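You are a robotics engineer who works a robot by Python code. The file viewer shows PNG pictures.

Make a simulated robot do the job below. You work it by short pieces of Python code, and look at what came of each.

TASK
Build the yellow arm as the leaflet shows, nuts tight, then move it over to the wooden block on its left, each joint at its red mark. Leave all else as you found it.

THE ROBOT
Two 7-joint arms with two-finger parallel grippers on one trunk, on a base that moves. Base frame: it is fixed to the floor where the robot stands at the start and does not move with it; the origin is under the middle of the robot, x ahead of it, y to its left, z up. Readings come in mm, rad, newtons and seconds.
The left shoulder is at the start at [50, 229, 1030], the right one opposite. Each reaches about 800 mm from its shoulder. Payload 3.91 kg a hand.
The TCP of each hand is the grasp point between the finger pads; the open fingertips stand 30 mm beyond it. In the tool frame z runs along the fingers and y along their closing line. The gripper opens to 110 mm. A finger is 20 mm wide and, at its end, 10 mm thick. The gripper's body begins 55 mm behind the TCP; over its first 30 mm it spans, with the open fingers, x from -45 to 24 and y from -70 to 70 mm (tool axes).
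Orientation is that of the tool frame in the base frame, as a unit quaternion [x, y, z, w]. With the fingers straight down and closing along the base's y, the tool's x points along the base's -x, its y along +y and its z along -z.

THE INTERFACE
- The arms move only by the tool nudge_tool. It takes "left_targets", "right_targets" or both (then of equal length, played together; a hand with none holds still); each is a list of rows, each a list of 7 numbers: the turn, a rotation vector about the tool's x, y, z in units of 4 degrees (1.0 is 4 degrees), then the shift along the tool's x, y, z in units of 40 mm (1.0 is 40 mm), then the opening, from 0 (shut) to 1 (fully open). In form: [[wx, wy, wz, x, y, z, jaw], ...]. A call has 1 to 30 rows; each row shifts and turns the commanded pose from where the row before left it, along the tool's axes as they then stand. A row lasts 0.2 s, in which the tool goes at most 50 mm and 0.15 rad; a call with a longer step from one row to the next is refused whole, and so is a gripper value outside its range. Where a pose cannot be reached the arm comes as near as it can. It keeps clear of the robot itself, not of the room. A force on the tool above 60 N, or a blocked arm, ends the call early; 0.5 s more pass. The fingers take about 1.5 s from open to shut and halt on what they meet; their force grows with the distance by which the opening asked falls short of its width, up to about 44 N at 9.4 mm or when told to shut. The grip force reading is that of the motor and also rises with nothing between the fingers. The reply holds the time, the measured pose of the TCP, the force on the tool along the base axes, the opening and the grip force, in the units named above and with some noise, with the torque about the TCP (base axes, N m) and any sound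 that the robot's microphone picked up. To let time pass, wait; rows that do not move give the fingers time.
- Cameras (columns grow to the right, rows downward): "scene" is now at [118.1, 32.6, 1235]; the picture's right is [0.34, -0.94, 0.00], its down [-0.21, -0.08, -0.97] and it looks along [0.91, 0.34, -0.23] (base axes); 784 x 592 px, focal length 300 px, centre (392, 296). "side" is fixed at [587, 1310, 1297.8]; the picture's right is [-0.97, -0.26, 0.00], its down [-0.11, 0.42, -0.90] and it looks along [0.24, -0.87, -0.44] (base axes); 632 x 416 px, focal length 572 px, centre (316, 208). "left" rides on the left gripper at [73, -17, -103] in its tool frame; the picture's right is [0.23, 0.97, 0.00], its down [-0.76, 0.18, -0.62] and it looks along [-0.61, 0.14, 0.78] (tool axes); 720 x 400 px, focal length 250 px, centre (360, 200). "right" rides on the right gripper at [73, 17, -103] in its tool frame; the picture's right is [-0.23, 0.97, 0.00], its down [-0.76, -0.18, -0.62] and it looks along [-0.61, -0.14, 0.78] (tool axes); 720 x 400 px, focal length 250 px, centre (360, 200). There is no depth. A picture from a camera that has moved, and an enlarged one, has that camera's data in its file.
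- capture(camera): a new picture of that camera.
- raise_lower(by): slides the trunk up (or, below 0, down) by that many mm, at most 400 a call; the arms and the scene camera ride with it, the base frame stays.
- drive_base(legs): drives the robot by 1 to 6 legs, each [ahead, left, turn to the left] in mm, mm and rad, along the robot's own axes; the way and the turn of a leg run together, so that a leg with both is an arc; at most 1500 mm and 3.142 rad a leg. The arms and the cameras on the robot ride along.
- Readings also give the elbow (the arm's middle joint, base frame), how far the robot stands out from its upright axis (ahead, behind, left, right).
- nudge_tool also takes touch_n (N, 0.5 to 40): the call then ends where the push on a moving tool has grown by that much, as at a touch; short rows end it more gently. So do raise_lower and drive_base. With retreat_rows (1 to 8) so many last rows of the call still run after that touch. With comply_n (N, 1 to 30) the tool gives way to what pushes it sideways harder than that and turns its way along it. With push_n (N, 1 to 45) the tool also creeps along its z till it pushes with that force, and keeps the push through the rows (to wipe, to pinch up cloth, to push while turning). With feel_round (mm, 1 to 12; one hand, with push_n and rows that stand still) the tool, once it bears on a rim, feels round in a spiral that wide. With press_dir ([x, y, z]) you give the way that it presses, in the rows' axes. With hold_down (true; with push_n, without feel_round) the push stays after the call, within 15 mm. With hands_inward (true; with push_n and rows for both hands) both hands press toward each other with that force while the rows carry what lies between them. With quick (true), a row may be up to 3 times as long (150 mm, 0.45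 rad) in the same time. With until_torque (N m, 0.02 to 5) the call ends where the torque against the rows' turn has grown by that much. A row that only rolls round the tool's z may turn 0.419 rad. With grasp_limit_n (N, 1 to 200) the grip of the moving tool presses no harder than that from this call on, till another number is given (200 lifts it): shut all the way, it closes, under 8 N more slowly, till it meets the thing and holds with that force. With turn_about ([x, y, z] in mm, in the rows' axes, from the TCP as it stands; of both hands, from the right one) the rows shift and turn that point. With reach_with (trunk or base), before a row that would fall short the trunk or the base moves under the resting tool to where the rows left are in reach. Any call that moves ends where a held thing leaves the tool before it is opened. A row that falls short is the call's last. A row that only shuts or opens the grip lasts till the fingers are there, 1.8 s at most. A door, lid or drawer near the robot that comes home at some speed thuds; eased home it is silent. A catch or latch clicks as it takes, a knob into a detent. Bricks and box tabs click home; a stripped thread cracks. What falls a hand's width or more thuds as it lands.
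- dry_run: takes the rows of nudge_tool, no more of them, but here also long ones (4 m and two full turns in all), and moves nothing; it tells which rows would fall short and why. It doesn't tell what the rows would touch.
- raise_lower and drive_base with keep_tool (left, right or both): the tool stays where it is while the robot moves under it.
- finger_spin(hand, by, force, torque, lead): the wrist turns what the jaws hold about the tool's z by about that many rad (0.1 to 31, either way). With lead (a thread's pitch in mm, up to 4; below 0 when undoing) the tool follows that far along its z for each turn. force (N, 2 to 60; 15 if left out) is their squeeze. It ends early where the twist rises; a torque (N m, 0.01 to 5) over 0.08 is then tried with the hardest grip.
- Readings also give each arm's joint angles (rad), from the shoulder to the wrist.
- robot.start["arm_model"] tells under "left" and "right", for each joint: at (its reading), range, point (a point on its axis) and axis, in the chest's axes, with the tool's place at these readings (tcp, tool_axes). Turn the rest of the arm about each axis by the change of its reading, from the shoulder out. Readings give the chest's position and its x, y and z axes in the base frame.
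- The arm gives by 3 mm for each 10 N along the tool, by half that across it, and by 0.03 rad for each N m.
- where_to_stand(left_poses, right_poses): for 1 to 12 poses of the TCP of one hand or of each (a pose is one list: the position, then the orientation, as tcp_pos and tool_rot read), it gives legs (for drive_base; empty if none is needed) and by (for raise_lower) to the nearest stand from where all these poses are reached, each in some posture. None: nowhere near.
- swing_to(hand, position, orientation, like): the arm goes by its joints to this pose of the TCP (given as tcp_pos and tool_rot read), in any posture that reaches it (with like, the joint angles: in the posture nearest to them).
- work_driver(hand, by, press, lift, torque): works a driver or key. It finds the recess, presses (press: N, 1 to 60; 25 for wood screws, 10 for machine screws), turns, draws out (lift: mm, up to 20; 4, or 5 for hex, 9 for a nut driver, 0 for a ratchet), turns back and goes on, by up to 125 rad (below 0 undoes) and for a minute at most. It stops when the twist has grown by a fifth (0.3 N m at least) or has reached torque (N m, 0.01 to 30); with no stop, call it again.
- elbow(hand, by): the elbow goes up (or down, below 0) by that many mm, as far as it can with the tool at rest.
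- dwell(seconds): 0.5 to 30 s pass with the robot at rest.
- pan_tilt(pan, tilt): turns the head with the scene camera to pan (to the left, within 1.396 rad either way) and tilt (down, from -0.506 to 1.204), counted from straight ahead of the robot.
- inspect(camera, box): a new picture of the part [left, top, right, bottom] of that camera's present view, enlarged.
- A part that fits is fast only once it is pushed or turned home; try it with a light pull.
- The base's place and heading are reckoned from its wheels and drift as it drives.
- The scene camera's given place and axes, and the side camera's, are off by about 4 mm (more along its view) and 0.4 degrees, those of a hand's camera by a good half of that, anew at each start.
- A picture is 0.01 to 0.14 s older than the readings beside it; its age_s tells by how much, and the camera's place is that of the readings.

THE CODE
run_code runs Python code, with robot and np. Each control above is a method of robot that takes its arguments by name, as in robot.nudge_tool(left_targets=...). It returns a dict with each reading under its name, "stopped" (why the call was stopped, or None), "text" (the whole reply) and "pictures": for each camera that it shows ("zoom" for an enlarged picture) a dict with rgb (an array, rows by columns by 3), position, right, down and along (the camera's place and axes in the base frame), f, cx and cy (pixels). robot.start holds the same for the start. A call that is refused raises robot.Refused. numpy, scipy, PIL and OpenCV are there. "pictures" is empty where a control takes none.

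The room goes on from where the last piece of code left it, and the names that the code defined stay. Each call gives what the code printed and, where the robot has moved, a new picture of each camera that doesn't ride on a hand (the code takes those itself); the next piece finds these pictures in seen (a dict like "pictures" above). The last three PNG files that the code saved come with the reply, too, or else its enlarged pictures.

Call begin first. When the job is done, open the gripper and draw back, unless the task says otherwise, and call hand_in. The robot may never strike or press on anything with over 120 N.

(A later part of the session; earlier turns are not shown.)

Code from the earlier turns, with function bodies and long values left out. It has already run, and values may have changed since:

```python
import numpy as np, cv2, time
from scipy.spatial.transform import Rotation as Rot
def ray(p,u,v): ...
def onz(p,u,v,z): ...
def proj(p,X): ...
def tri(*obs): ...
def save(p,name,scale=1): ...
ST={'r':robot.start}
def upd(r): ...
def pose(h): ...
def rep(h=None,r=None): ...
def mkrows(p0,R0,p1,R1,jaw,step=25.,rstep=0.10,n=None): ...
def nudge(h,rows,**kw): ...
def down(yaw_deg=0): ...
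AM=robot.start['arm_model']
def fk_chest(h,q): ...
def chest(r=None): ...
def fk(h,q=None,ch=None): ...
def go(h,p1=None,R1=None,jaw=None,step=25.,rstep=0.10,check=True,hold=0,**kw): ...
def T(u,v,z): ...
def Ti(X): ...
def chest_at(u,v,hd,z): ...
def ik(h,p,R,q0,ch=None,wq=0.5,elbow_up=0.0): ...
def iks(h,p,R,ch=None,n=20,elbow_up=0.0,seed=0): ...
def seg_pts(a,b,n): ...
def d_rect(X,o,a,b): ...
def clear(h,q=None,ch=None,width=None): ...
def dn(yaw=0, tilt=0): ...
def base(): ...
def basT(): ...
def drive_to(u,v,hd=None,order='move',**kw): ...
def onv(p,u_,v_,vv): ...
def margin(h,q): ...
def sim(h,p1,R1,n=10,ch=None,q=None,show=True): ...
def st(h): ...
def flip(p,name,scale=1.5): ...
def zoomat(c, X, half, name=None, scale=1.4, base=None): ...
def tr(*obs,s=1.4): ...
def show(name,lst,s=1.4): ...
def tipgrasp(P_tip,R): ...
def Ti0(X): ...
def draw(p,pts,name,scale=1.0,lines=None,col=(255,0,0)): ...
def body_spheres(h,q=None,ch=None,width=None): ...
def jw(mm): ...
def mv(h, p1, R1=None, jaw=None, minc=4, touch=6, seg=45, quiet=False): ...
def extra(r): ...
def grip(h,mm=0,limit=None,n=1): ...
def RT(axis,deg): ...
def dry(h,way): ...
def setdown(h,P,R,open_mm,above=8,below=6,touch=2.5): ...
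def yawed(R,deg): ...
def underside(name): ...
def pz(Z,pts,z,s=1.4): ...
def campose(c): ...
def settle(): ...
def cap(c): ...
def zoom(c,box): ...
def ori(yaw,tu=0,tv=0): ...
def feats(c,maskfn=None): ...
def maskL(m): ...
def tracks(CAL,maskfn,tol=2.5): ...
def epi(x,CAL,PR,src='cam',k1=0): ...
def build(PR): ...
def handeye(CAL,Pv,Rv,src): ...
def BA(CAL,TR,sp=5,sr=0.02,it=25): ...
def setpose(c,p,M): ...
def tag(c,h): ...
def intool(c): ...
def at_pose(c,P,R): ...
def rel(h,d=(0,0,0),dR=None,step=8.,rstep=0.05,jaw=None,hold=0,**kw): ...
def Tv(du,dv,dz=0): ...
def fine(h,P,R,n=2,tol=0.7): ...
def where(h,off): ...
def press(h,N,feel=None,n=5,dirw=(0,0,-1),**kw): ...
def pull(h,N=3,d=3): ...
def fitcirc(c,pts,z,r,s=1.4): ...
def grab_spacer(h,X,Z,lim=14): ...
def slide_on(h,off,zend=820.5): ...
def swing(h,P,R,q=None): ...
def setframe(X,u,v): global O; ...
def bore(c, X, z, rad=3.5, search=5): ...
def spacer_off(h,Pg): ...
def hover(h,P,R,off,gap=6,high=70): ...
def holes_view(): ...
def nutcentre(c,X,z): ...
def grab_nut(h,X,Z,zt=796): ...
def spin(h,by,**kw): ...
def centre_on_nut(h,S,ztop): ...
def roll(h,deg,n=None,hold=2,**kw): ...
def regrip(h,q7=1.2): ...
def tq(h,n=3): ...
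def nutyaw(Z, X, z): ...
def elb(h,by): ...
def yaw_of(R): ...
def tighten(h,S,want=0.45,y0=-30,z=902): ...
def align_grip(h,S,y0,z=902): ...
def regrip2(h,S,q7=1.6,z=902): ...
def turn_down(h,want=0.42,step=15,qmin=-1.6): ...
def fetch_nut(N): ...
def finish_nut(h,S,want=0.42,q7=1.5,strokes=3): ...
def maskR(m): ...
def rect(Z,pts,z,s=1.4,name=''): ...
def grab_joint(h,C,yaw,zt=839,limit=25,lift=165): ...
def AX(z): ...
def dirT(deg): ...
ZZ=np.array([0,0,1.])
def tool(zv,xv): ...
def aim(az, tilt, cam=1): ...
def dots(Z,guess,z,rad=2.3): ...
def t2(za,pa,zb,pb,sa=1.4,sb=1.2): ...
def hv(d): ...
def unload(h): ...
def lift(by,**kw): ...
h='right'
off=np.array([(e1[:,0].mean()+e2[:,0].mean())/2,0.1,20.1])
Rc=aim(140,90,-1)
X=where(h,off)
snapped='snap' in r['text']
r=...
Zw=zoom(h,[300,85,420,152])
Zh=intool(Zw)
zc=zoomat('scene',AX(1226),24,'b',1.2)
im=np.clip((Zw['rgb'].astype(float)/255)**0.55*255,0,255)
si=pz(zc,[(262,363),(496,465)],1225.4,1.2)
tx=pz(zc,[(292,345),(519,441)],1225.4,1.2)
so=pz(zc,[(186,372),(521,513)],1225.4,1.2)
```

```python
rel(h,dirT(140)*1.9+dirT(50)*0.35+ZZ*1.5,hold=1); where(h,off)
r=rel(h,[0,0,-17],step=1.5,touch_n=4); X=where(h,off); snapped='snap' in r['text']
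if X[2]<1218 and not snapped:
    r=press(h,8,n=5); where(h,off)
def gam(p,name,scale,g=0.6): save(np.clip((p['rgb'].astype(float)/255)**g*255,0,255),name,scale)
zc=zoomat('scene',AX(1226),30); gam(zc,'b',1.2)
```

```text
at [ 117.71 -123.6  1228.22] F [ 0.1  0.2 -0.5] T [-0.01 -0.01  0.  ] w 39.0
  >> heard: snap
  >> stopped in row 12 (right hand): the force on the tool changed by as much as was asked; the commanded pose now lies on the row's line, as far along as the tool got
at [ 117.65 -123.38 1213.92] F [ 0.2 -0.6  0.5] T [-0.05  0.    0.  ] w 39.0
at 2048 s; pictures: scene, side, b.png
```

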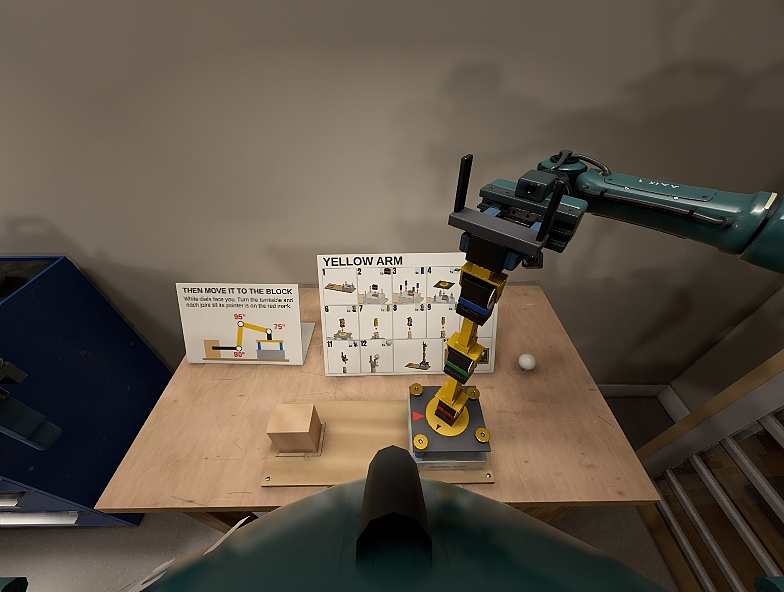

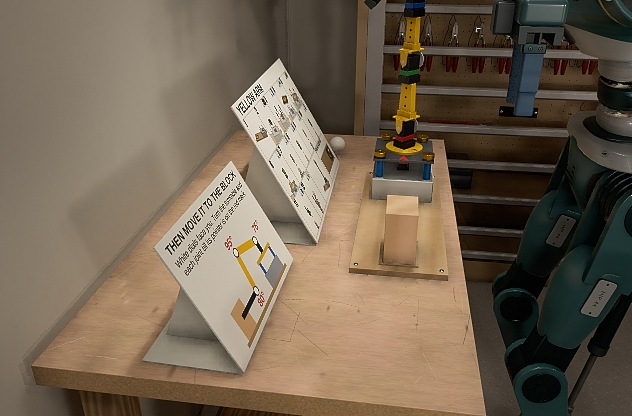

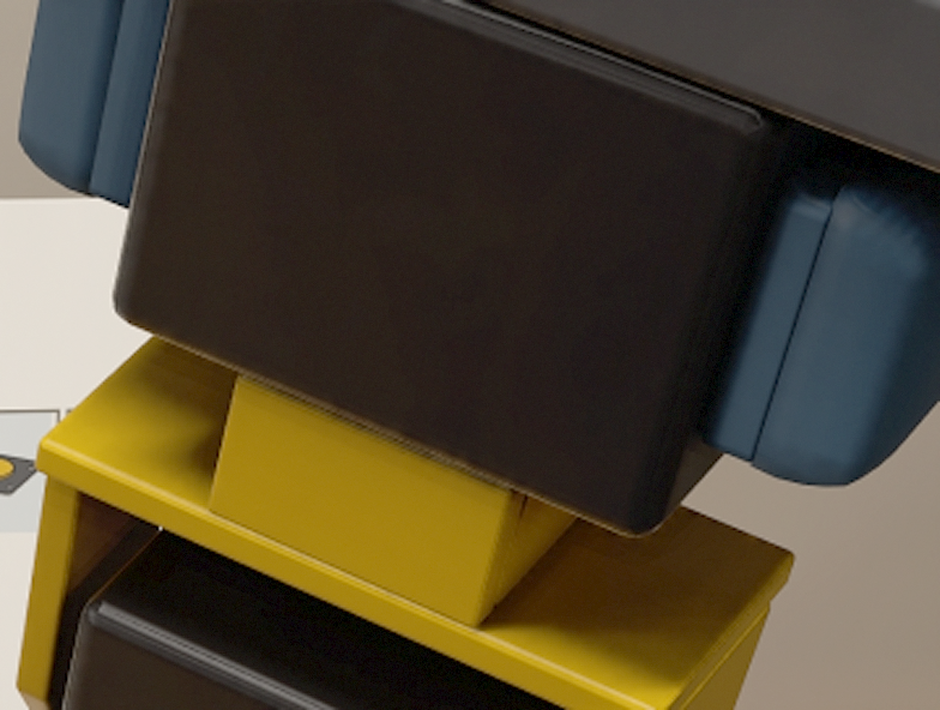

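```python
pull(h,3,4); where(h,off)
nudge(h,[[0,0,0,0,0,0,jw(64)]]*3)
r=rel(h,dirT(-40)*38,step=8,touch_n=4); assert not r['stopped']
r=rel(h,[0,0,115],step=15,touch_n=5); settle(); st(h)
PIN=AX(1238)+dirT(-40)*41
Zp1=zoomat(h,PIN,90); gam(Zp1,'a',1.4,0.7); zc=zoomat('scene',AX(1260),90,'b',1.2)
```

```text
>> stopped in row 4 (right hand): the force on the tool changed by as much as was asked; the commanded pose now lies on the row's line, as far along as the tool got
pull: stopped 0.0
at [ 118.06 -123.28 1213.92] F [-1.  -0.2 -0.8] T [-0.05  0.04  0.01] w 39.0
right T [ 163.57 -161.68 1359.  ] x [-0.001, -0.001, -1.0] z [-0.764, 0.645, -0.0] F [-0.5  0.4  0. ] w 63.7 f 0.0 q [ 1.77  0.67 -1.6   1.23  0.16  1.87  1.72] cz 1262.7
at 2058 s; pictures: scene, side, a.png, b.png
```

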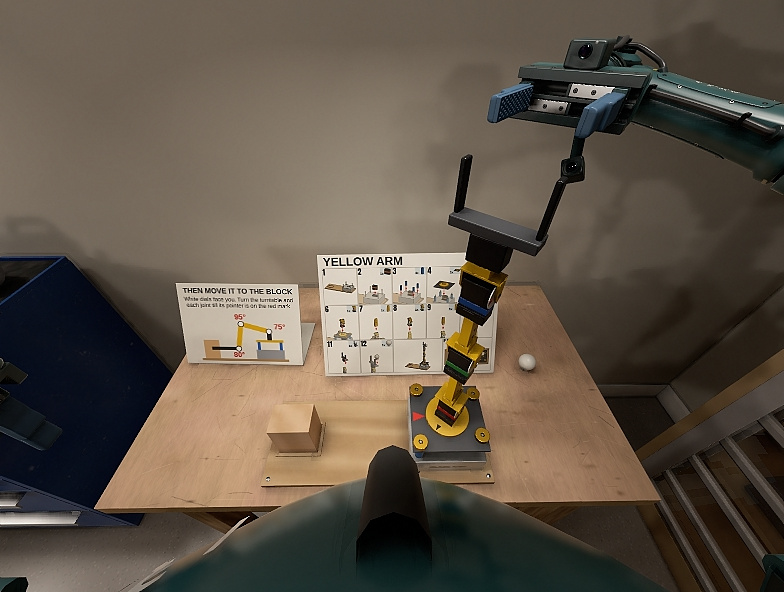

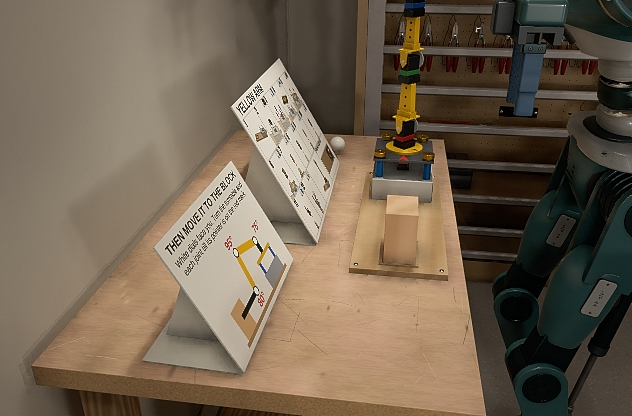

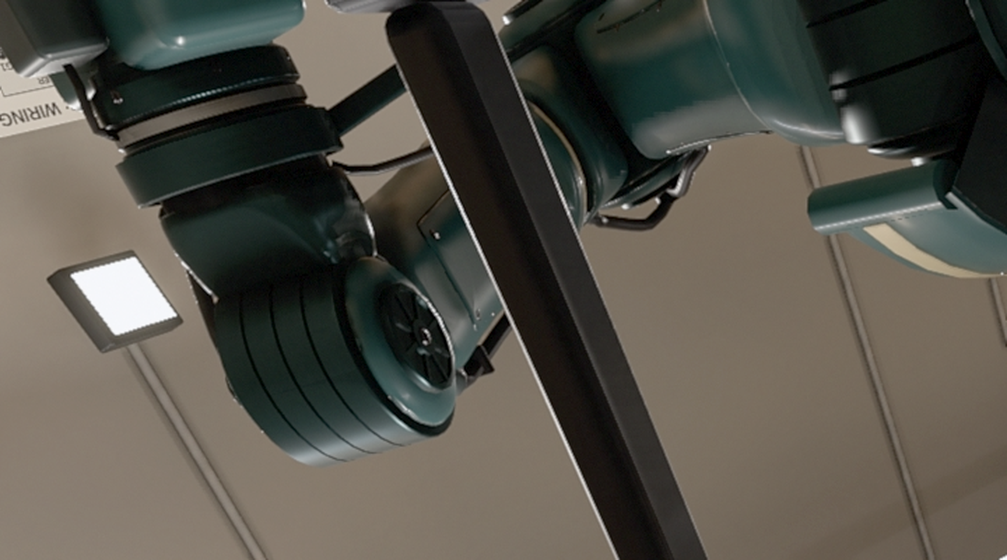

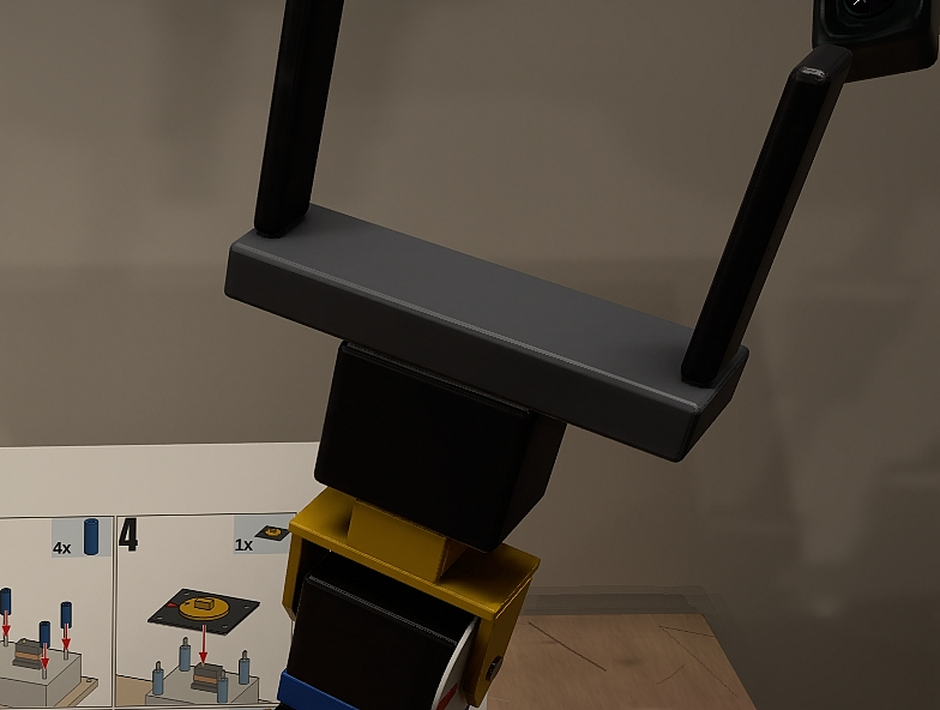

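```python
TW=dict(psi=140.,a=[0.,0.,0.],ball=False); CEN=T(119.45,-125.1,0); HZ=917.6; LL=[139.,131.8]
def chain(psi=None,a=None):
    psi=TW['psi'] if psi is None else psi; a=TW['a'] if a is None else a
    e1=dirT(psi); e2=dirT(psi+90); P=AX(HZ); F=[(AX(874.6),np.c_[e1,e2,ZZ])]; t=0
    for i in range(3):
        t+=np.radians(a[i]); s=np.sin(t)*e1+np.cos(t)*ZZ; n=np.cos(t)*e1-np.sin(t)*ZZ
        F.append((P,np.c_[n,e2,s]))
        if i<2: P=P+s*LL[i]
    return F
def bx(n,w,s0,s1,nc=0,wc=0): return np.array([nc,wc,(s0+s1)/2]),np.array([n,w,(s1-s0)/2])
PARTS={0:{'redbase':bx(16,18.5,0,15),'redbody':bx(13,18.5,15,59),'reddial':bx(19,1.5,24,62,wc=19)},
 1:{'redyoke':bx(18,23,20,24),'redear':bx(8,24,-15,20),'redsock':bx(17.6,10,24,37),'link1':bx(16.5,7,37,96),'gbody':bx(14.5,18.5,96,155),'gdial':bx(19,1.5,120,158,wc=19)},
 2:{'gyoke':bx(13.6,23,20,24),'gear':bx(8,24,-15,20),'gsock':bx(13.5,10,24,37),'link2':bx(12,7,37,89),'bbody':bx(12.5,18.5,89,148),'bdial':bx(19,1.5,113,151,wc=19)},
 3:{'byoke':bx(11,23,20,24),'bear':bx(8,24,-15,20),'bsock':bx(11,10,24,38),'hub':bx(12.3,19,38,71),'bar':bx(13.3,45,71,81.5),'fingA':bx(6,3,81.5,142,wc=40.5),'fingB':bx(6,3,81.5,142,wc=-40.5),'bracket':bx(18.3,8.5,38,41.5,nc=-30.3),'pin':bx(3,3,41.5,51,nc=-41)}}
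def tbox(u0,u1,v0,v1,z0,z1):
    return T((u0+u1)/2,(v0+v1)/2,(z0+z1)/2),np.c_[Tv(1,0),Tv(0,1),ZZ],np.array([u1-u0,v1-v0,z1-z0])/2
def boxes(psi=None,a=None,fixed=True):
    out={}
    for (P,M),i in zip(chain(psi,a),range(4)):
        for k,(c,hs) in PARTS[i].items(): out[k]=(P+M@c,M,hs)
        if i==3 and TW['ball']: out['ball']=(P+M@[-41,0,67.5],M,np.array([18,18,20.]))
    if fixed:
        out['base']=tbox(55,184,-195,-55,760,881); out['block']=tbox(92,147,130,205,760,866); out['table']=tbox(-20,600,-520,520,700,772)
    return out
def dbox(X,b):
    c,M,hs=b; d=np.abs((X-c)@M)-hs; return np.linalg.norm(np.maximum(d,0),axis=-1)+np.minimum(d.max(-1),0)
def hand_pts(h,P,R,width):
    S=[]
    for x in (-14,14):
        for y in (-60,-40,-20,0,20,40,60):
            for z in (-65,-82,-100): S.append((P+R.apply([x,y,z]),11,'body'))
    for y in (-15,15):
        for z in (-65,-95): S.append((P+R.apply([-35,y,z]),10,'box'))
    sy=-1 if h=='left' else 1
    S.append((P+R.apply([83,19*sy,-116]),26,'cam')); S.append((P+R.apply([50,12*sy,-135]),14,'camarm'))
    for z in (-140,-170,-200): S.append((P+R.apply([0,0,z]),42,'wrist'))
    for s in (-1,1):
        for x in (-5,5):
            for z in np.arange(-50,26,7.5): S.append((P+R.apply([x,s*(width/2+(5 if z>8 else 7)),z]),5 if z>8 else 7,'finger'))
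    return S
def clr(h,P=None,R=None,width=None,q=None,B=None,skip=(),top=3,ch=None):
    if P is None: P,R=pose(h); q=ST['r'][h+'_joint angles']
    width=ST['r'][h+'_grip_width'] if width is None else width
    S=hand_pts(h,P,R,width)
    if q is not None: S+=[s for s in body_spheres(h,q,ch) if s[2] in ('upper','fore','wristj')]
    B=B or boxes(); X=np.array([s[0] for s in S]); rr=np.array([s[1] for s in S]); out=[]
    for k,b in B.items():
        if k in skip: continue
        d=dbox(X,b)-rr; i=d.argmin(); out.append((round(float(d[i]),1),k,S[i][2]))
    return sorted(out)[:top]
def plan(h,way,width=None,skip=(),n=6,q=None,B=None,P0=None,ch=None):
    P,R=P0 or pose(h); q=np.array(ST['r'][h+'_joint angles']) if q is None else q; rg=np.array(AM[h]['range'])
    for P1,R1 in way:
        rv=(R.inv()*R1).as_rotvec(); worst=(999,); em=0; mg=9; sg=999
        for i in range(1,n+1):
            Pi=P+(P1-P)*i/n; Ri=R*Rot.from_rotvec(rv*i/n); q,e,er=ik(h,Pi,Ri,q,ch,wq=1.0); em=max(em,e+er*300)
            worst=min(worst,clr(h,Pi,Ri,width,q,B=B,skip=skip,ch=ch)[0]); mg=min(mg,np.minimum(q-rg[:,0],rg[:,1]-q).min()); sg=min(sg,min(v[0] for v in clear(h,q,ch).values()))
        print(np.round(Ti(P1)),'q',np.round(q,2),'err',round(em,1),'margin',round(mg,2),'near',worst,'signs',sg); P,R=P1,R1
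    return q
print(clr(h))
PIN=AX(1238)+dirT(-40)*41; print(Ti(PIN))
way=[(T(185,-180,1340),Rc),(T(180,-178,1325),aim(140,45,-1)),(T(175,-172,1305),dn(-220)),(np.r_[PIN[:2],1300],dn(-220))]
plan(h,way); print(dry(h,way))
```

```text
[(30.3, 'fingA', 'finger'), (30.4, 'fingB', 'finger'), (81.2, 'bar', 'finger')]
[ 150.86 -151.45 1238.  ]
[ 185. -180. 1340.] q [ 1.74  0.63 -1.61  1.09  0.14  1.98  1.69] err 0.0 margin 0.03 near (32.1, 'fingA', 'finger') signs 239
[ 180. -178. 1325.] q [ 2.08  0.61 -1.8   1.21 -0.39  1.92  1.52] err 0.7 margin 0.01 near (46.9, 'fingA', 'finger') signs 242
[ 175. -172. 1305.] q [ 2.35  0.58 -1.89  1.61 -0.93  1.69  1.66] err 0.0 margin 0.12 near (45.4, 'fingA', 'box') signs 298
[ 151. -151. 1300.] q [ 2.37  0.57 -1.88  1.7  -0.9   1.65  1.75] err 0.0 margin 0.32 near (18.3, 'bar', 'finger') signs 337
every row is in reach
at 2058 s; pictures: scene, side
```

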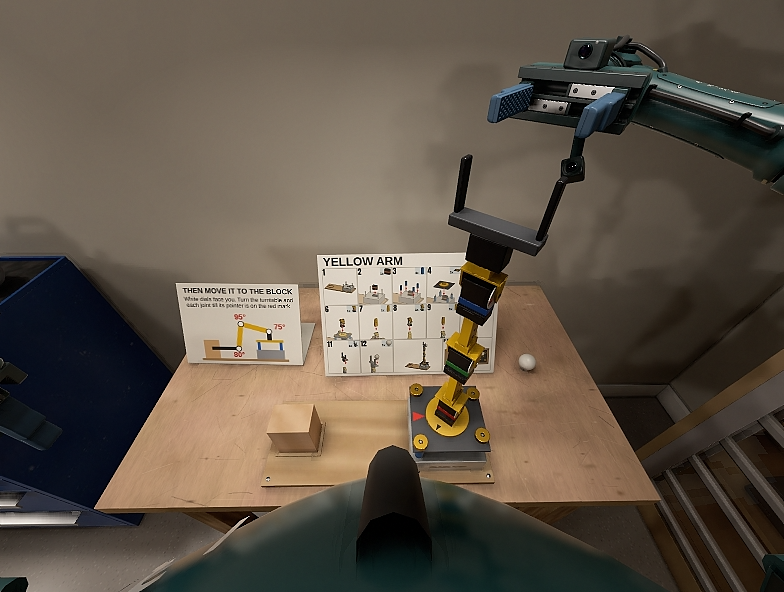

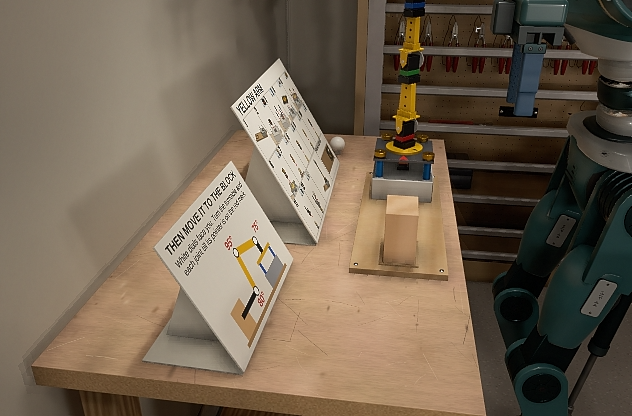

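```python
way=[(T(168,-166,1340),aim(140,60,-1)),(T(168,-166,1322),aim(140,30,-1)),(T(168,-166,1305),dn(-220))]
plan(h,way)
for P,R in way:
    r=go(h,P,R,step=15,rstep=0.06); assert not r['stopped']; print(clr(h))
settle(); Zp1=zoomat(h,PIN,60); gam(Zp1,'a',1.4,0.7)
go(h,np.r_[PIN[:2],1300],dn(-220),step=10,hold=2); print(clr(h)); Zp2=zoomat(h,PIN,60); gam(Zp2,'b',1.4,0.7); st(h)
```

```text
[ 168. -166. 1340.] q [ 1.95  0.62 -1.66  1.19 -0.23  1.94  1.64] err 0.0 margin 0.07 near (27.3, 'fingA', 'finger') signs 261
[ 168. -166. 1322.] q [ 2.13  0.62 -1.72  1.37 -0.62  1.85  1.62] err 0.0 margin 0.08 near (29.1, 'fingA', 'finger') signs 280
[ 168. -166. 1305.] q [ 2.28  0.6  -1.78  1.64 -0.98  1.74  1.72] err 0.0 margin 0.17 near (37.4, 'fingA', 'finger') signs 333
[(27.3, 'fingB', 'finger'), (27.6, 'fingA', 'finger'), (56.9, 'bar', 'finger')]
[(34.7, 'fingB', 'finger'), (34.8, 'fingA', 'finger'), (40.4, 'bar', 'finger')]
[(41.4, 'fingB', 'box'), (41.8, 'fingA', 'box'), (42.2, 'bar', 'finger')]
[(19.0, 'bar', 'finger'), (24.0, 'fingA', 'finger'), (24.1, 'fingB', 'finger')]
right T [ 152.19 -151.47 1299.7 ] x [0.765, -0.644, -0.004] z [0.001, 0.006, -1.0] F [-0.1  0.4 -0.8] w 63.7 f 0.0 q [ 2.29  0.59 -1.77  1.7  -0.96  1.71  1.8 ] cz 1262.2
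at 2067 s; pictures: scene, side, a.png, b.png
```

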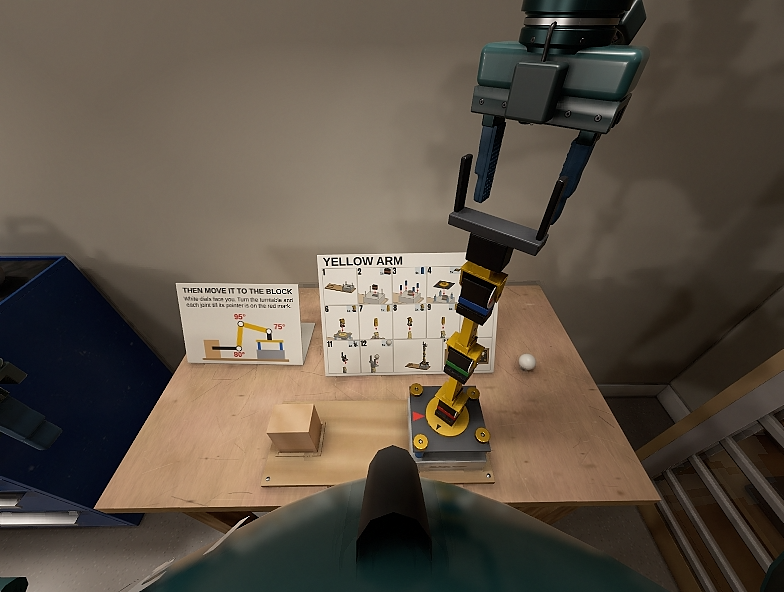

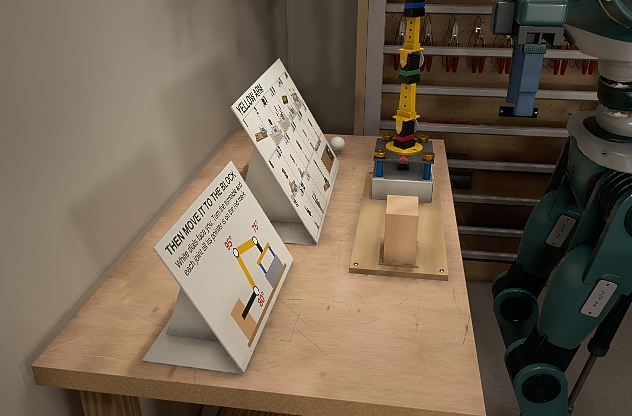

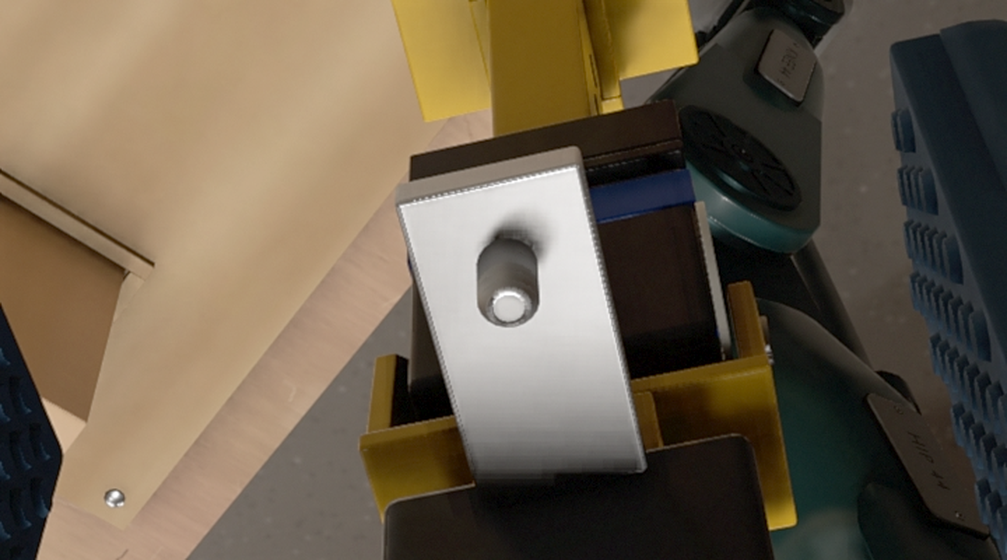

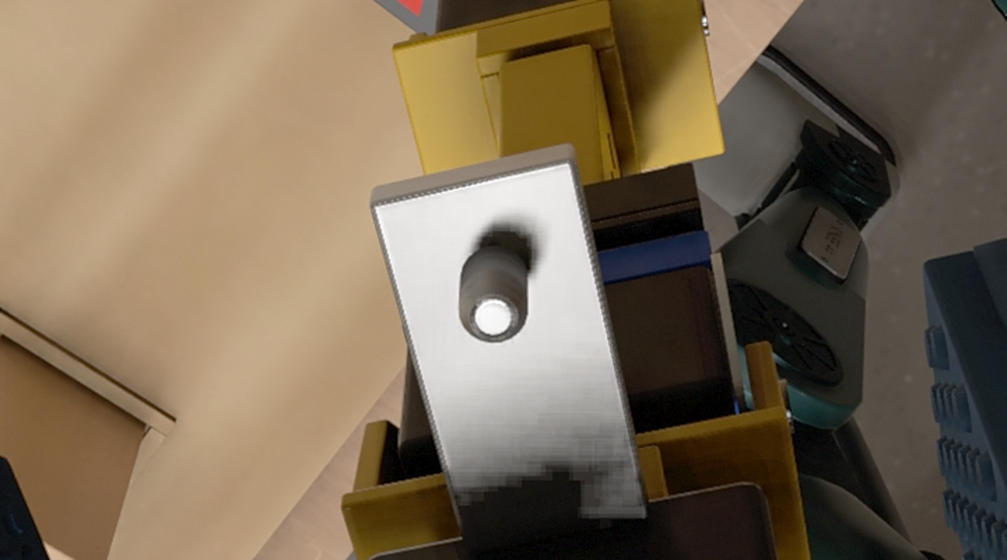

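```python
X,e=tr((Zp1,508,307),(Zp2,491,316)); print(Ti(X),e)
for Z,p,b in ((Zp1,(508,307),[(397,206),(582,164)]),(Zp2,(491,316),[(372,207),(573,162)])):
    pp=pz(Z,[p],1238.7)[0]; bb=pz(Z,b,1230.3); print(Ti(pp),hv(pp-AX(1238.7)),hv(bb.mean(0)-AX(1230.3)),np.linalg.norm(bb[0]-bb[1]))
PIN=np.mean([pz(Zp1,[(508,307)],1238.7)[0],pz(Zp2,[(491,316)],1238.7)[0]],0)
way=[(T(185,-215,1300),dn(-220)),(T(230,-340,1150),dn(-220)),(T(285,-365,950),dn(-220)),(T(292,-360,860),dn(-220))]
plan(h,way); print(dry(h,way))
```

```text
[ 150.26 -150.25 1241.02] [0.79, 0.79]
[ 148.98 -149.87 1238.7 ] [-38.54   0.01   0.  ] [-46.96  -0.21   0.  ] 17.92285568544542
[ 150.04 -148.68 1238.7 ] [-38.59   1.6    0.  ] [-46.79   1.45   0.  ] 17.580335588886765
[ 185. -215. 1300.] q [ 2.27  0.7  -1.8   1.61 -1.03  1.78  1.6 ] err 0.0 margin 0.23 near (29.9, 'bar', 'finger') signs 325
[ 230. -340. 1150.] q [ 2.03  0.96 -1.97  1.62 -1.31  1.55  1.3 ] err 0.0 margin 0.27 near (71.2, 'bracket', 'finger') signs 195
[ 285. -365.  950.] q [ 1.6   0.79 -2.05  1.26 -1.4   1.15  1.12] err 0.0 margin 0.52 near (148.0, 'table', 'finger') signs 73
[ 292. -360.  860.] q [ 1.39  0.66 -2.05  1.03 -1.38  1.    1.04] err 0.0 margin 0.51 near (58.0, 'table', 'finger') signs 42
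every row is in reach
at 2067 s; pictures: scene, side
```

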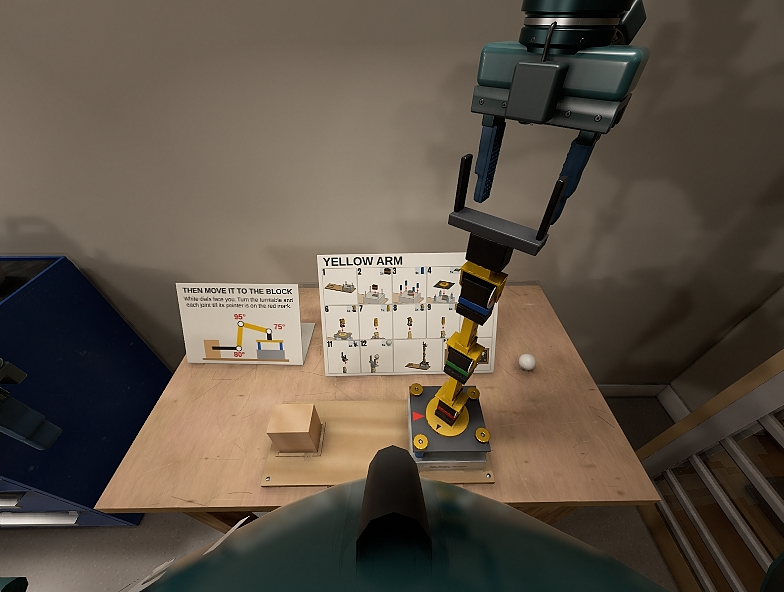

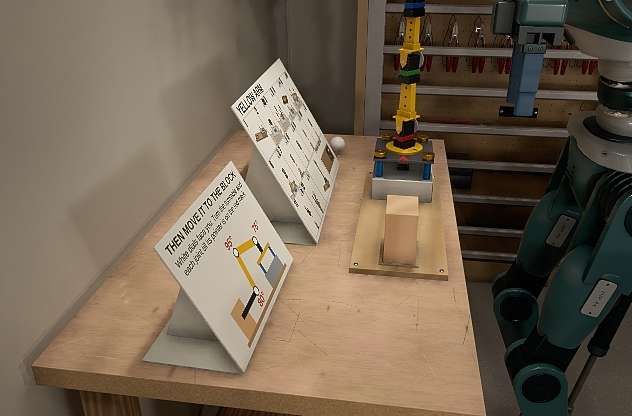

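```python
way=[(T(185,-215,1300),dn(-220)),(T(230,-340,1150),dn(-235)),(T(285,-365,950),dn(-270)),(T(292,-360,865),dn(-270))]
plan(h,way); print(dry(h,way))
for P,R in way:
    r=go(h,P,R,step=25,hold=0); assert not r['stopped']
settle(); Zb1=zoomat(h,T(292,-359,786),70,'a'); st(h); print(clear(h))
```

```text
[ 185. -215. 1300.] q [ 2.27  0.7  -1.8   1.61 -1.03  1.78  1.6 ] err 0.0 margin 0.23 near (29.9, 'bar', 'finger') signs 325
[ 230. -340. 1150.] q [ 2.05  0.96 -2.    1.62 -1.3   1.54  1.56] err 0.0 margin 0.27 near (72.8, 'bracket', 'finger') signs 191
[ 285. -365.  950.] q [ 1.63  0.78 -2.1   1.26 -1.36  1.12  1.99] err 0.0 margin 0.47 near (148.0, 'table', 'finger') signs 92
[ 292. -360.  865.] q [ 1.43  0.66 -2.09  1.05 -1.34  0.99  1.92] err 0.0 margin 0.46 near (63.0, 'table', 'finger') signs 65
every row is in reach
right T [ 292.16 -360.79  863.6 ] x [0.006, -1.0, -0.003] z [-0.003, 0.003, -1.0] F [-0.4  0.4 -0.8] w 63.7 f 0.1 q [ 1.42  0.66 -2.1   1.04 -1.33  0.98  1.9 ] cz 1264.3
{'sign1': (65, 'body'), 'sign2': (531, 'box'), 'wall': (247, 'body')}
at 2074 s; pictures: scene, side, a.png
```

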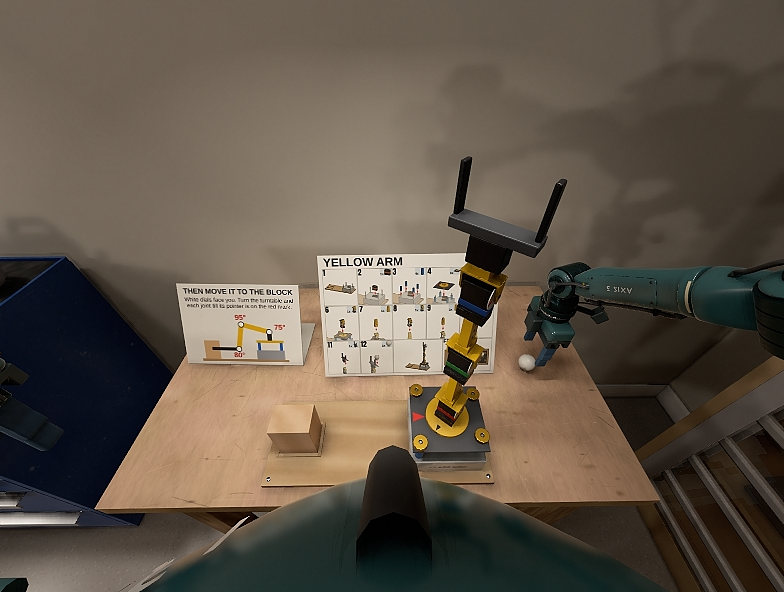

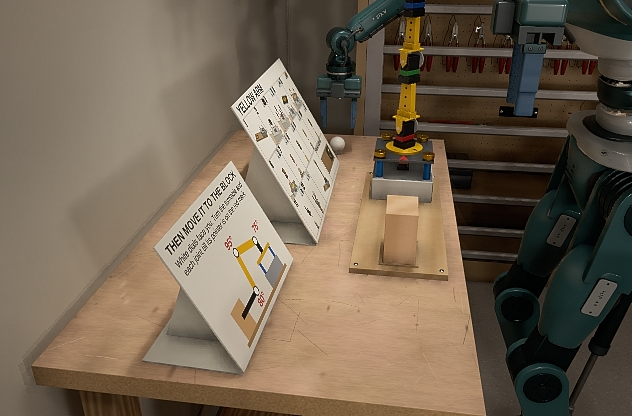

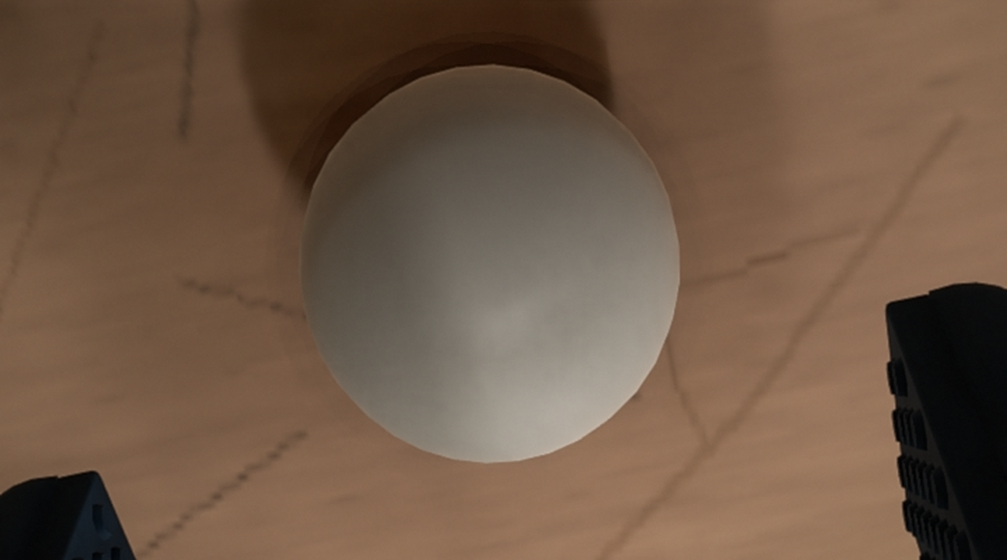

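```python
def cone(Z,pts,s=1.4):
    D=np.array([ray(Z,u/s,v/s)[1] for u,v in pts]); w=np.linalg.lstsq(D,np.ones(len(D)),rcond=None)[0]; c=1/np.linalg.norm(w); return w*c,np.arccos(c)
ax,ha=cone(Zb1,[(492,65),(490,463),(301,262),(680,268)]); o=np.array(Zb1['position'])
print('r20',Ti(o+ax*20/np.sin(ha)))
for zz in (786,788,790): X=o+ax*(zz-o[2])/ax[2]; print(zz,Ti(X),'r',np.linalg.norm(X-o)*np.sin(ha))
zs=zoomat('side',T(292,-359,786),22,'a',1.4); zc=zoomat('scene',T(292,-359,786),22,'b',1.2)
```

```text
r20 [ 293.55 -359.95  784.62]
786 [ 293.4  -360.51  786.  ] r 19.848030382553212
788 [ 293.18 -361.32  788.  ] r 19.62793700572669
790 [ 292.96 -362.13  790.  ] r 19.407843628900164
at 2074 s; pictures: a.png, b.png
```

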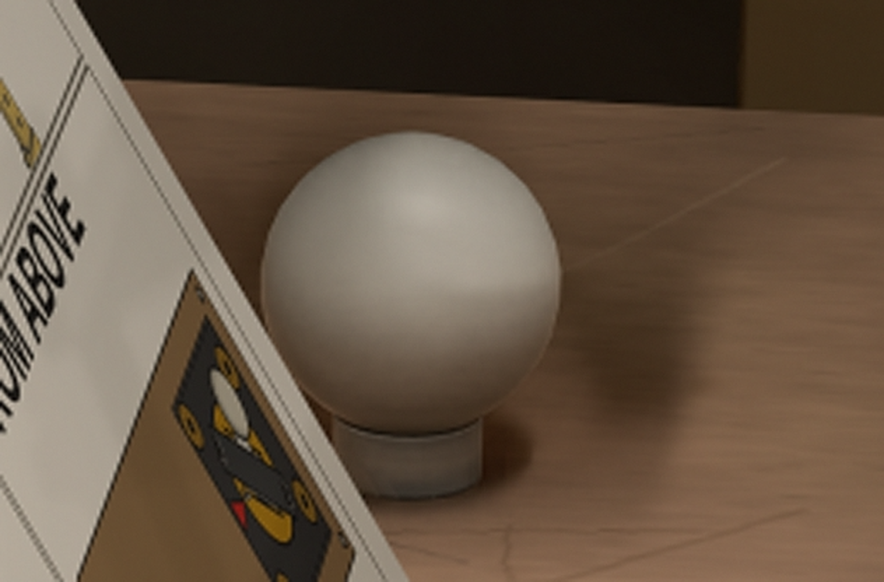

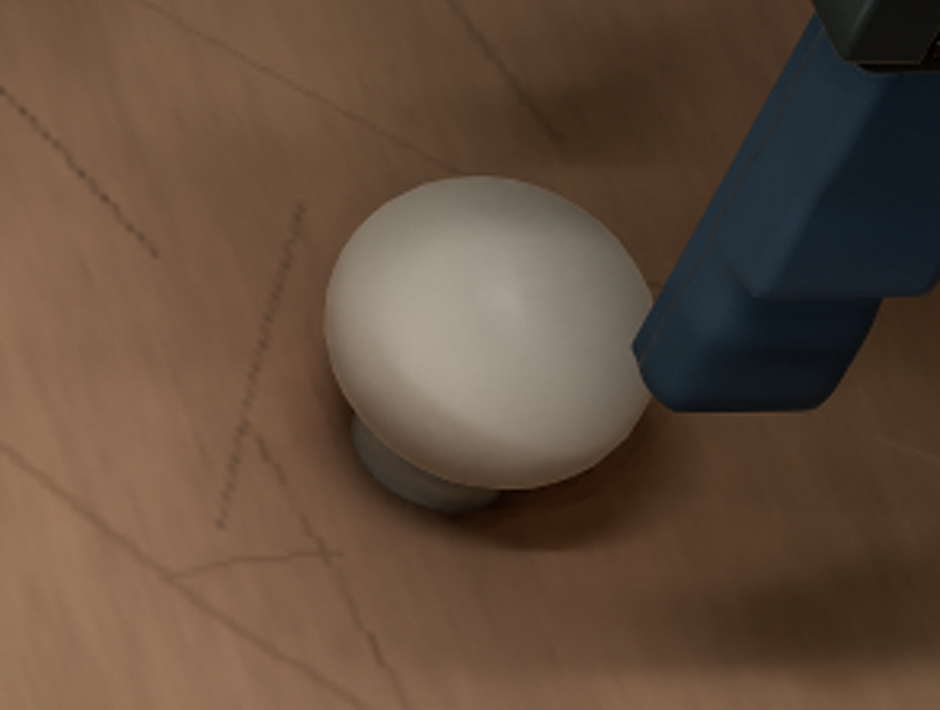

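```python
BC=T(293.2,-361.2,787.7)
fine(h,np.r_[BC[:2],845],dn(-270))
c=cap(h); r=rel(h,[0,0,809-c['tcp'][2]],step=6,touch_n=3,jaw=jw(54)); assert not r['stopped']; settle(); st(h)
Zb2=zoomat(h,BC,90,'a'); print(clear(h))
```

```text
right T [ 293.14 -362.71  810.1 ] x [0.0, -1.0, 0.007] z [-0.005, -0.007, -1.0] F [ 0.1 -0.1 -0.5] w 53.6 f 0.0 q [ 1.27  0.56 -2.06  0.83 -1.3   0.93  1.81] cz 1264.3
{'sign1': (51, 'box'), 'sign2': (528, 'box'), 'wall': (246, 'body')}
at 2078 s; pictures: scene, side, a.png
```

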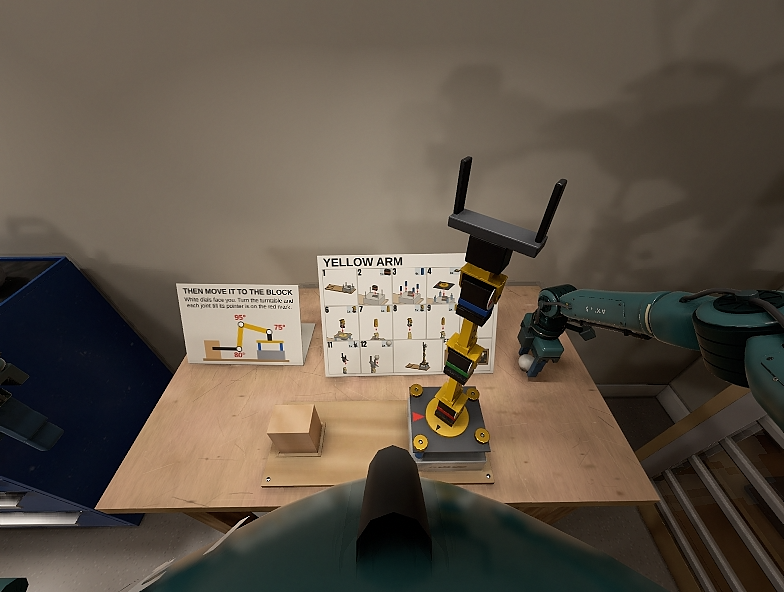

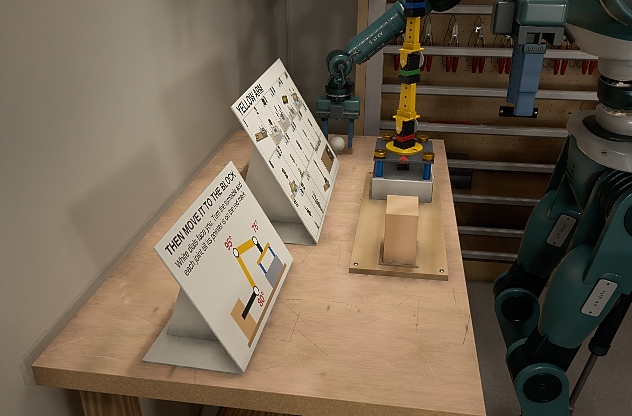

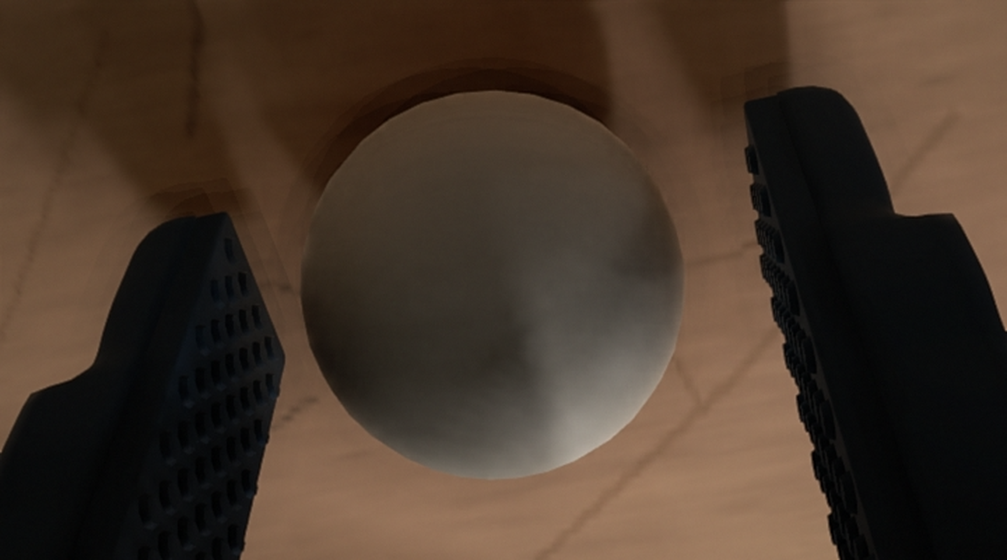

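```python
Zh=intool(Zb2); ax,ha=cone(Zh,[(492,90),(492,479),(301,285),(683,285)]); o=np.array(Zh['position'])
Xb=o+ax*19.7/np.sin(ha); print(Xb, Zb2['tcp'][2]-787.7)
X=o+ax*(Zb2['tcp'][2]-787.7-o[2])/ax[2]; print(X)
ft=pz(Zh,[(224,213),(746,101)],30); print('finger tips',ft, ft[:,1].mean())
```

```text
[-1.25 -1.02 21.97] 21.907229717767564
[-1.21 -1.01 21.91]
finger tips [[  9.32 -27.91  30.  ]
 [  9.59  27.66  30.  ]] -0.12665184785596928
at 2078 s; pictures: none, as the robot has not moved
```

```python
def ballfit(h,guess=(0,0,22)):
    Z=intool(zoom(h,[275,100,455,200])); im=cv2.GaussianBlur(Z['rgb'].astype(np.float32),(0,0),1.2); o=np.array(Z['position']); 
    g=im[...,2]/(im[...,0]+3)  # grey ball against brown wood
    def score(X,r=19.7):
        d=np.array(X)-o; L=np.linalg.norm(d); a=d/L; e1=np.cross(a,[0,0,1]); e1/=np.linalg.norm(e1); e2=np.cross(a,e1); t=np.linspace(0,2*np.pi,90)
        def smp(rr):
            hh=np.arcsin(rr/L); D=np.cos(hh)*a+np.sin(hh)*(np.cos(t)[:,None]*e1+np.sin(t)[:,None]*e2); uv=proj(Z,o+D*100).astype(np.float32)-0.5
            return cv2.remap(im,uv[None,:,0],uv[None,:,1],cv2.INTER_LINEAR,borderMode=cv2.BORDER_REPLICATE)[0]
        return np.sqrt(np.linalg.norm(smp(r+0.25)-smp(r-0.25),axis=1)).mean()
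    best=max((score([guess[0]+x,guess[1]+y,guess[2]]),x,y) for x in np.arange(-3,3.01,0.2) for y in np.arange(-3,3.01,0.2))
    X=np.array([guess[0]+best[1],guess[1]+best[2],guess[2]]); return X,Z
for i in range(3):
    X,Z=ballfit(h); print(X)
    if abs(X[1]+0.1)<0.45 and abs(X[0])<1.5: break
    rel(h,pose(h)[1].apply([X[0],X[1]+0.1,0]),hold=2)
assert abs(X[1]+0.1)<0.7
grip(h,0,20); c=cap(h); Pg=c['tcp']; print(Ti(Pg))
X,Z=ballfit(h); print(X)
rel(h,[0,0,15],step=5); 
zs=zoomat('side',T(292,-359,801),22,'a',1.4); X,Z=ballfit(h); print(X); draw(Z,[X],'b',1.4)
```

```text
[-1.2 -0.8 22. ]
[-0.2  0.2 22. ]
grip 37.7 20.6 F [1.0, 0.2, 0.6] None
[ 293.65 -360.8   809.05]
[-0.2  0.  22. ]
[-0.2  0.  22. ]
at 2082 s; pictures: scene, side, a.png, b.png
```

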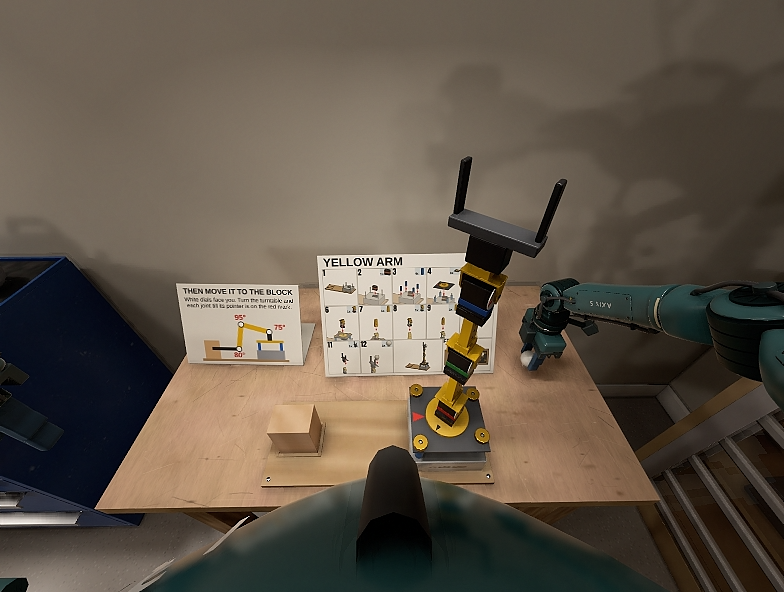

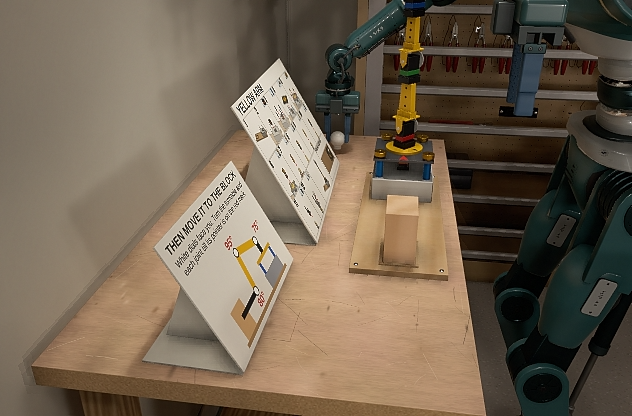

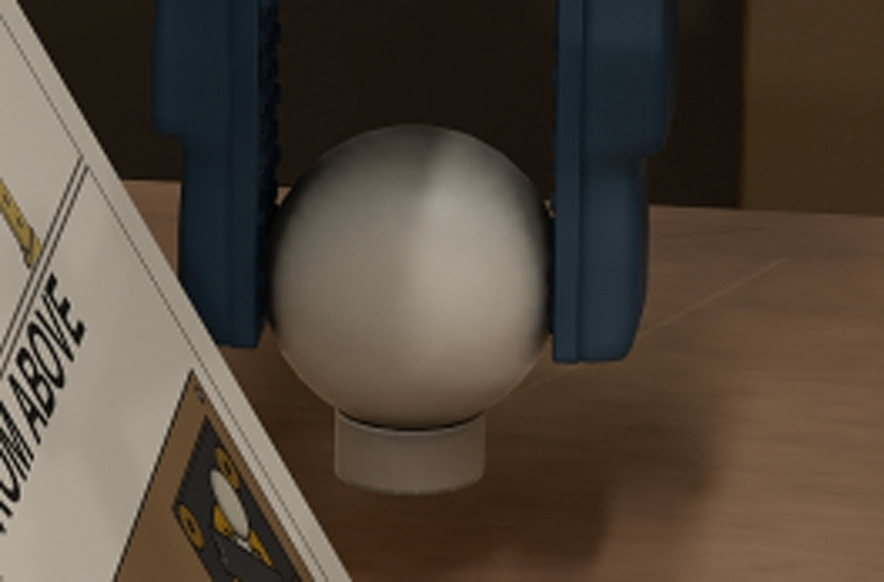

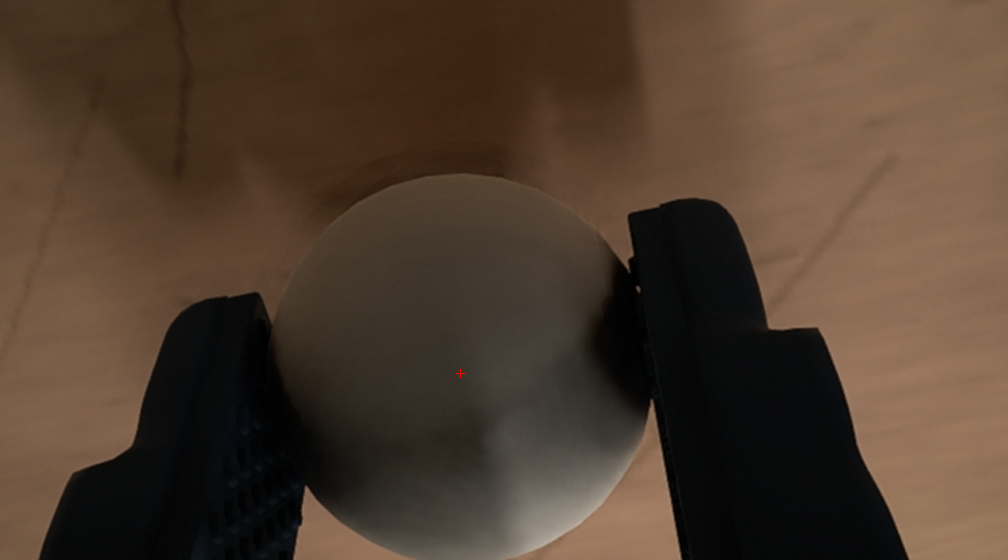

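```python
off=np.array([-0.2,0.,49.6]); Rb=dn(-220)
wayR=[(T(285,-365,950),dn(-270)),(T(230,-340,1150),dn(-235)),(T(185,-215,1312),Rb),(PIN+[0,0,22]-Rb.apply(off),Rb),(PIN+[0,0,4]-Rb.apply(off),Rb)]
plan('right',wayR); print(dry('right',wayR))
Rv=aim(250,90,1); Pv_=PIN+dirT(70)*125; Pv_[2]=1215
wayL=[(T(90,260,1190),dn(30)),(T(160,90,1220),aim(250,45,1)),(Pv_,Rv)]
plan('left',wayL); print(dry('left',wayL))
```

```text
[ 285. -365.  950.] q [ 1.62  0.78 -2.1   1.26 -1.37  1.12  1.99] err 0.0 margin 0.47 near (43.0, 'table', 'finger') signs 60
[ 230. -340. 1150.] q [ 2.04  0.96 -1.98  1.62 -1.31  1.54  1.56] err 0.0 margin 0.47 near (147.3, 'bracket', 'box') signs 104
[ 185. -215. 1312.] q [ 2.27  0.69 -1.79  1.59 -1.03  1.8   1.6 ] err 0.0 margin 0.21 near (70.8, 'pin', 'finger') signs 219
[ 150. -149. 1310.] q [ 2.3   0.58 -1.75  1.68 -0.95  1.73  1.8 ] err 0.0 margin 0.22 near (20.6, 'bar', 'finger') signs 343
[ 150. -149. 1292.] q [ 2.27  0.59 -1.76  1.73 -0.97  1.69  1.81] err 0.0 margin 0.28 near (15.5, 'bar', 'finger') signs 349
every row is in reach
[  90.  260. 1190.] q [ 1.76  1.22 -1.36  2.17  1.85 -1.85  1.53] err 0.0 margin 0.11 near (273.7, 'bar', 'body') signs 350
[ 160.   90. 1220.] q [ 1.62  0.87 -1.34  1.76  2.31 -1.38  2.15] err 0.0 margin 0.2 near (152.6, 'bar', 'finger') signs 288
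[ 192.  -32. 1215.] q [ 1.17  0.57 -1.14  1.53  2.69 -1.07  1.78] err 0.0 margin 0.17 near (51.8, 'bar', 'finger') signs 204
every row is in reach
at 2082 s; pictures: scene, side
```

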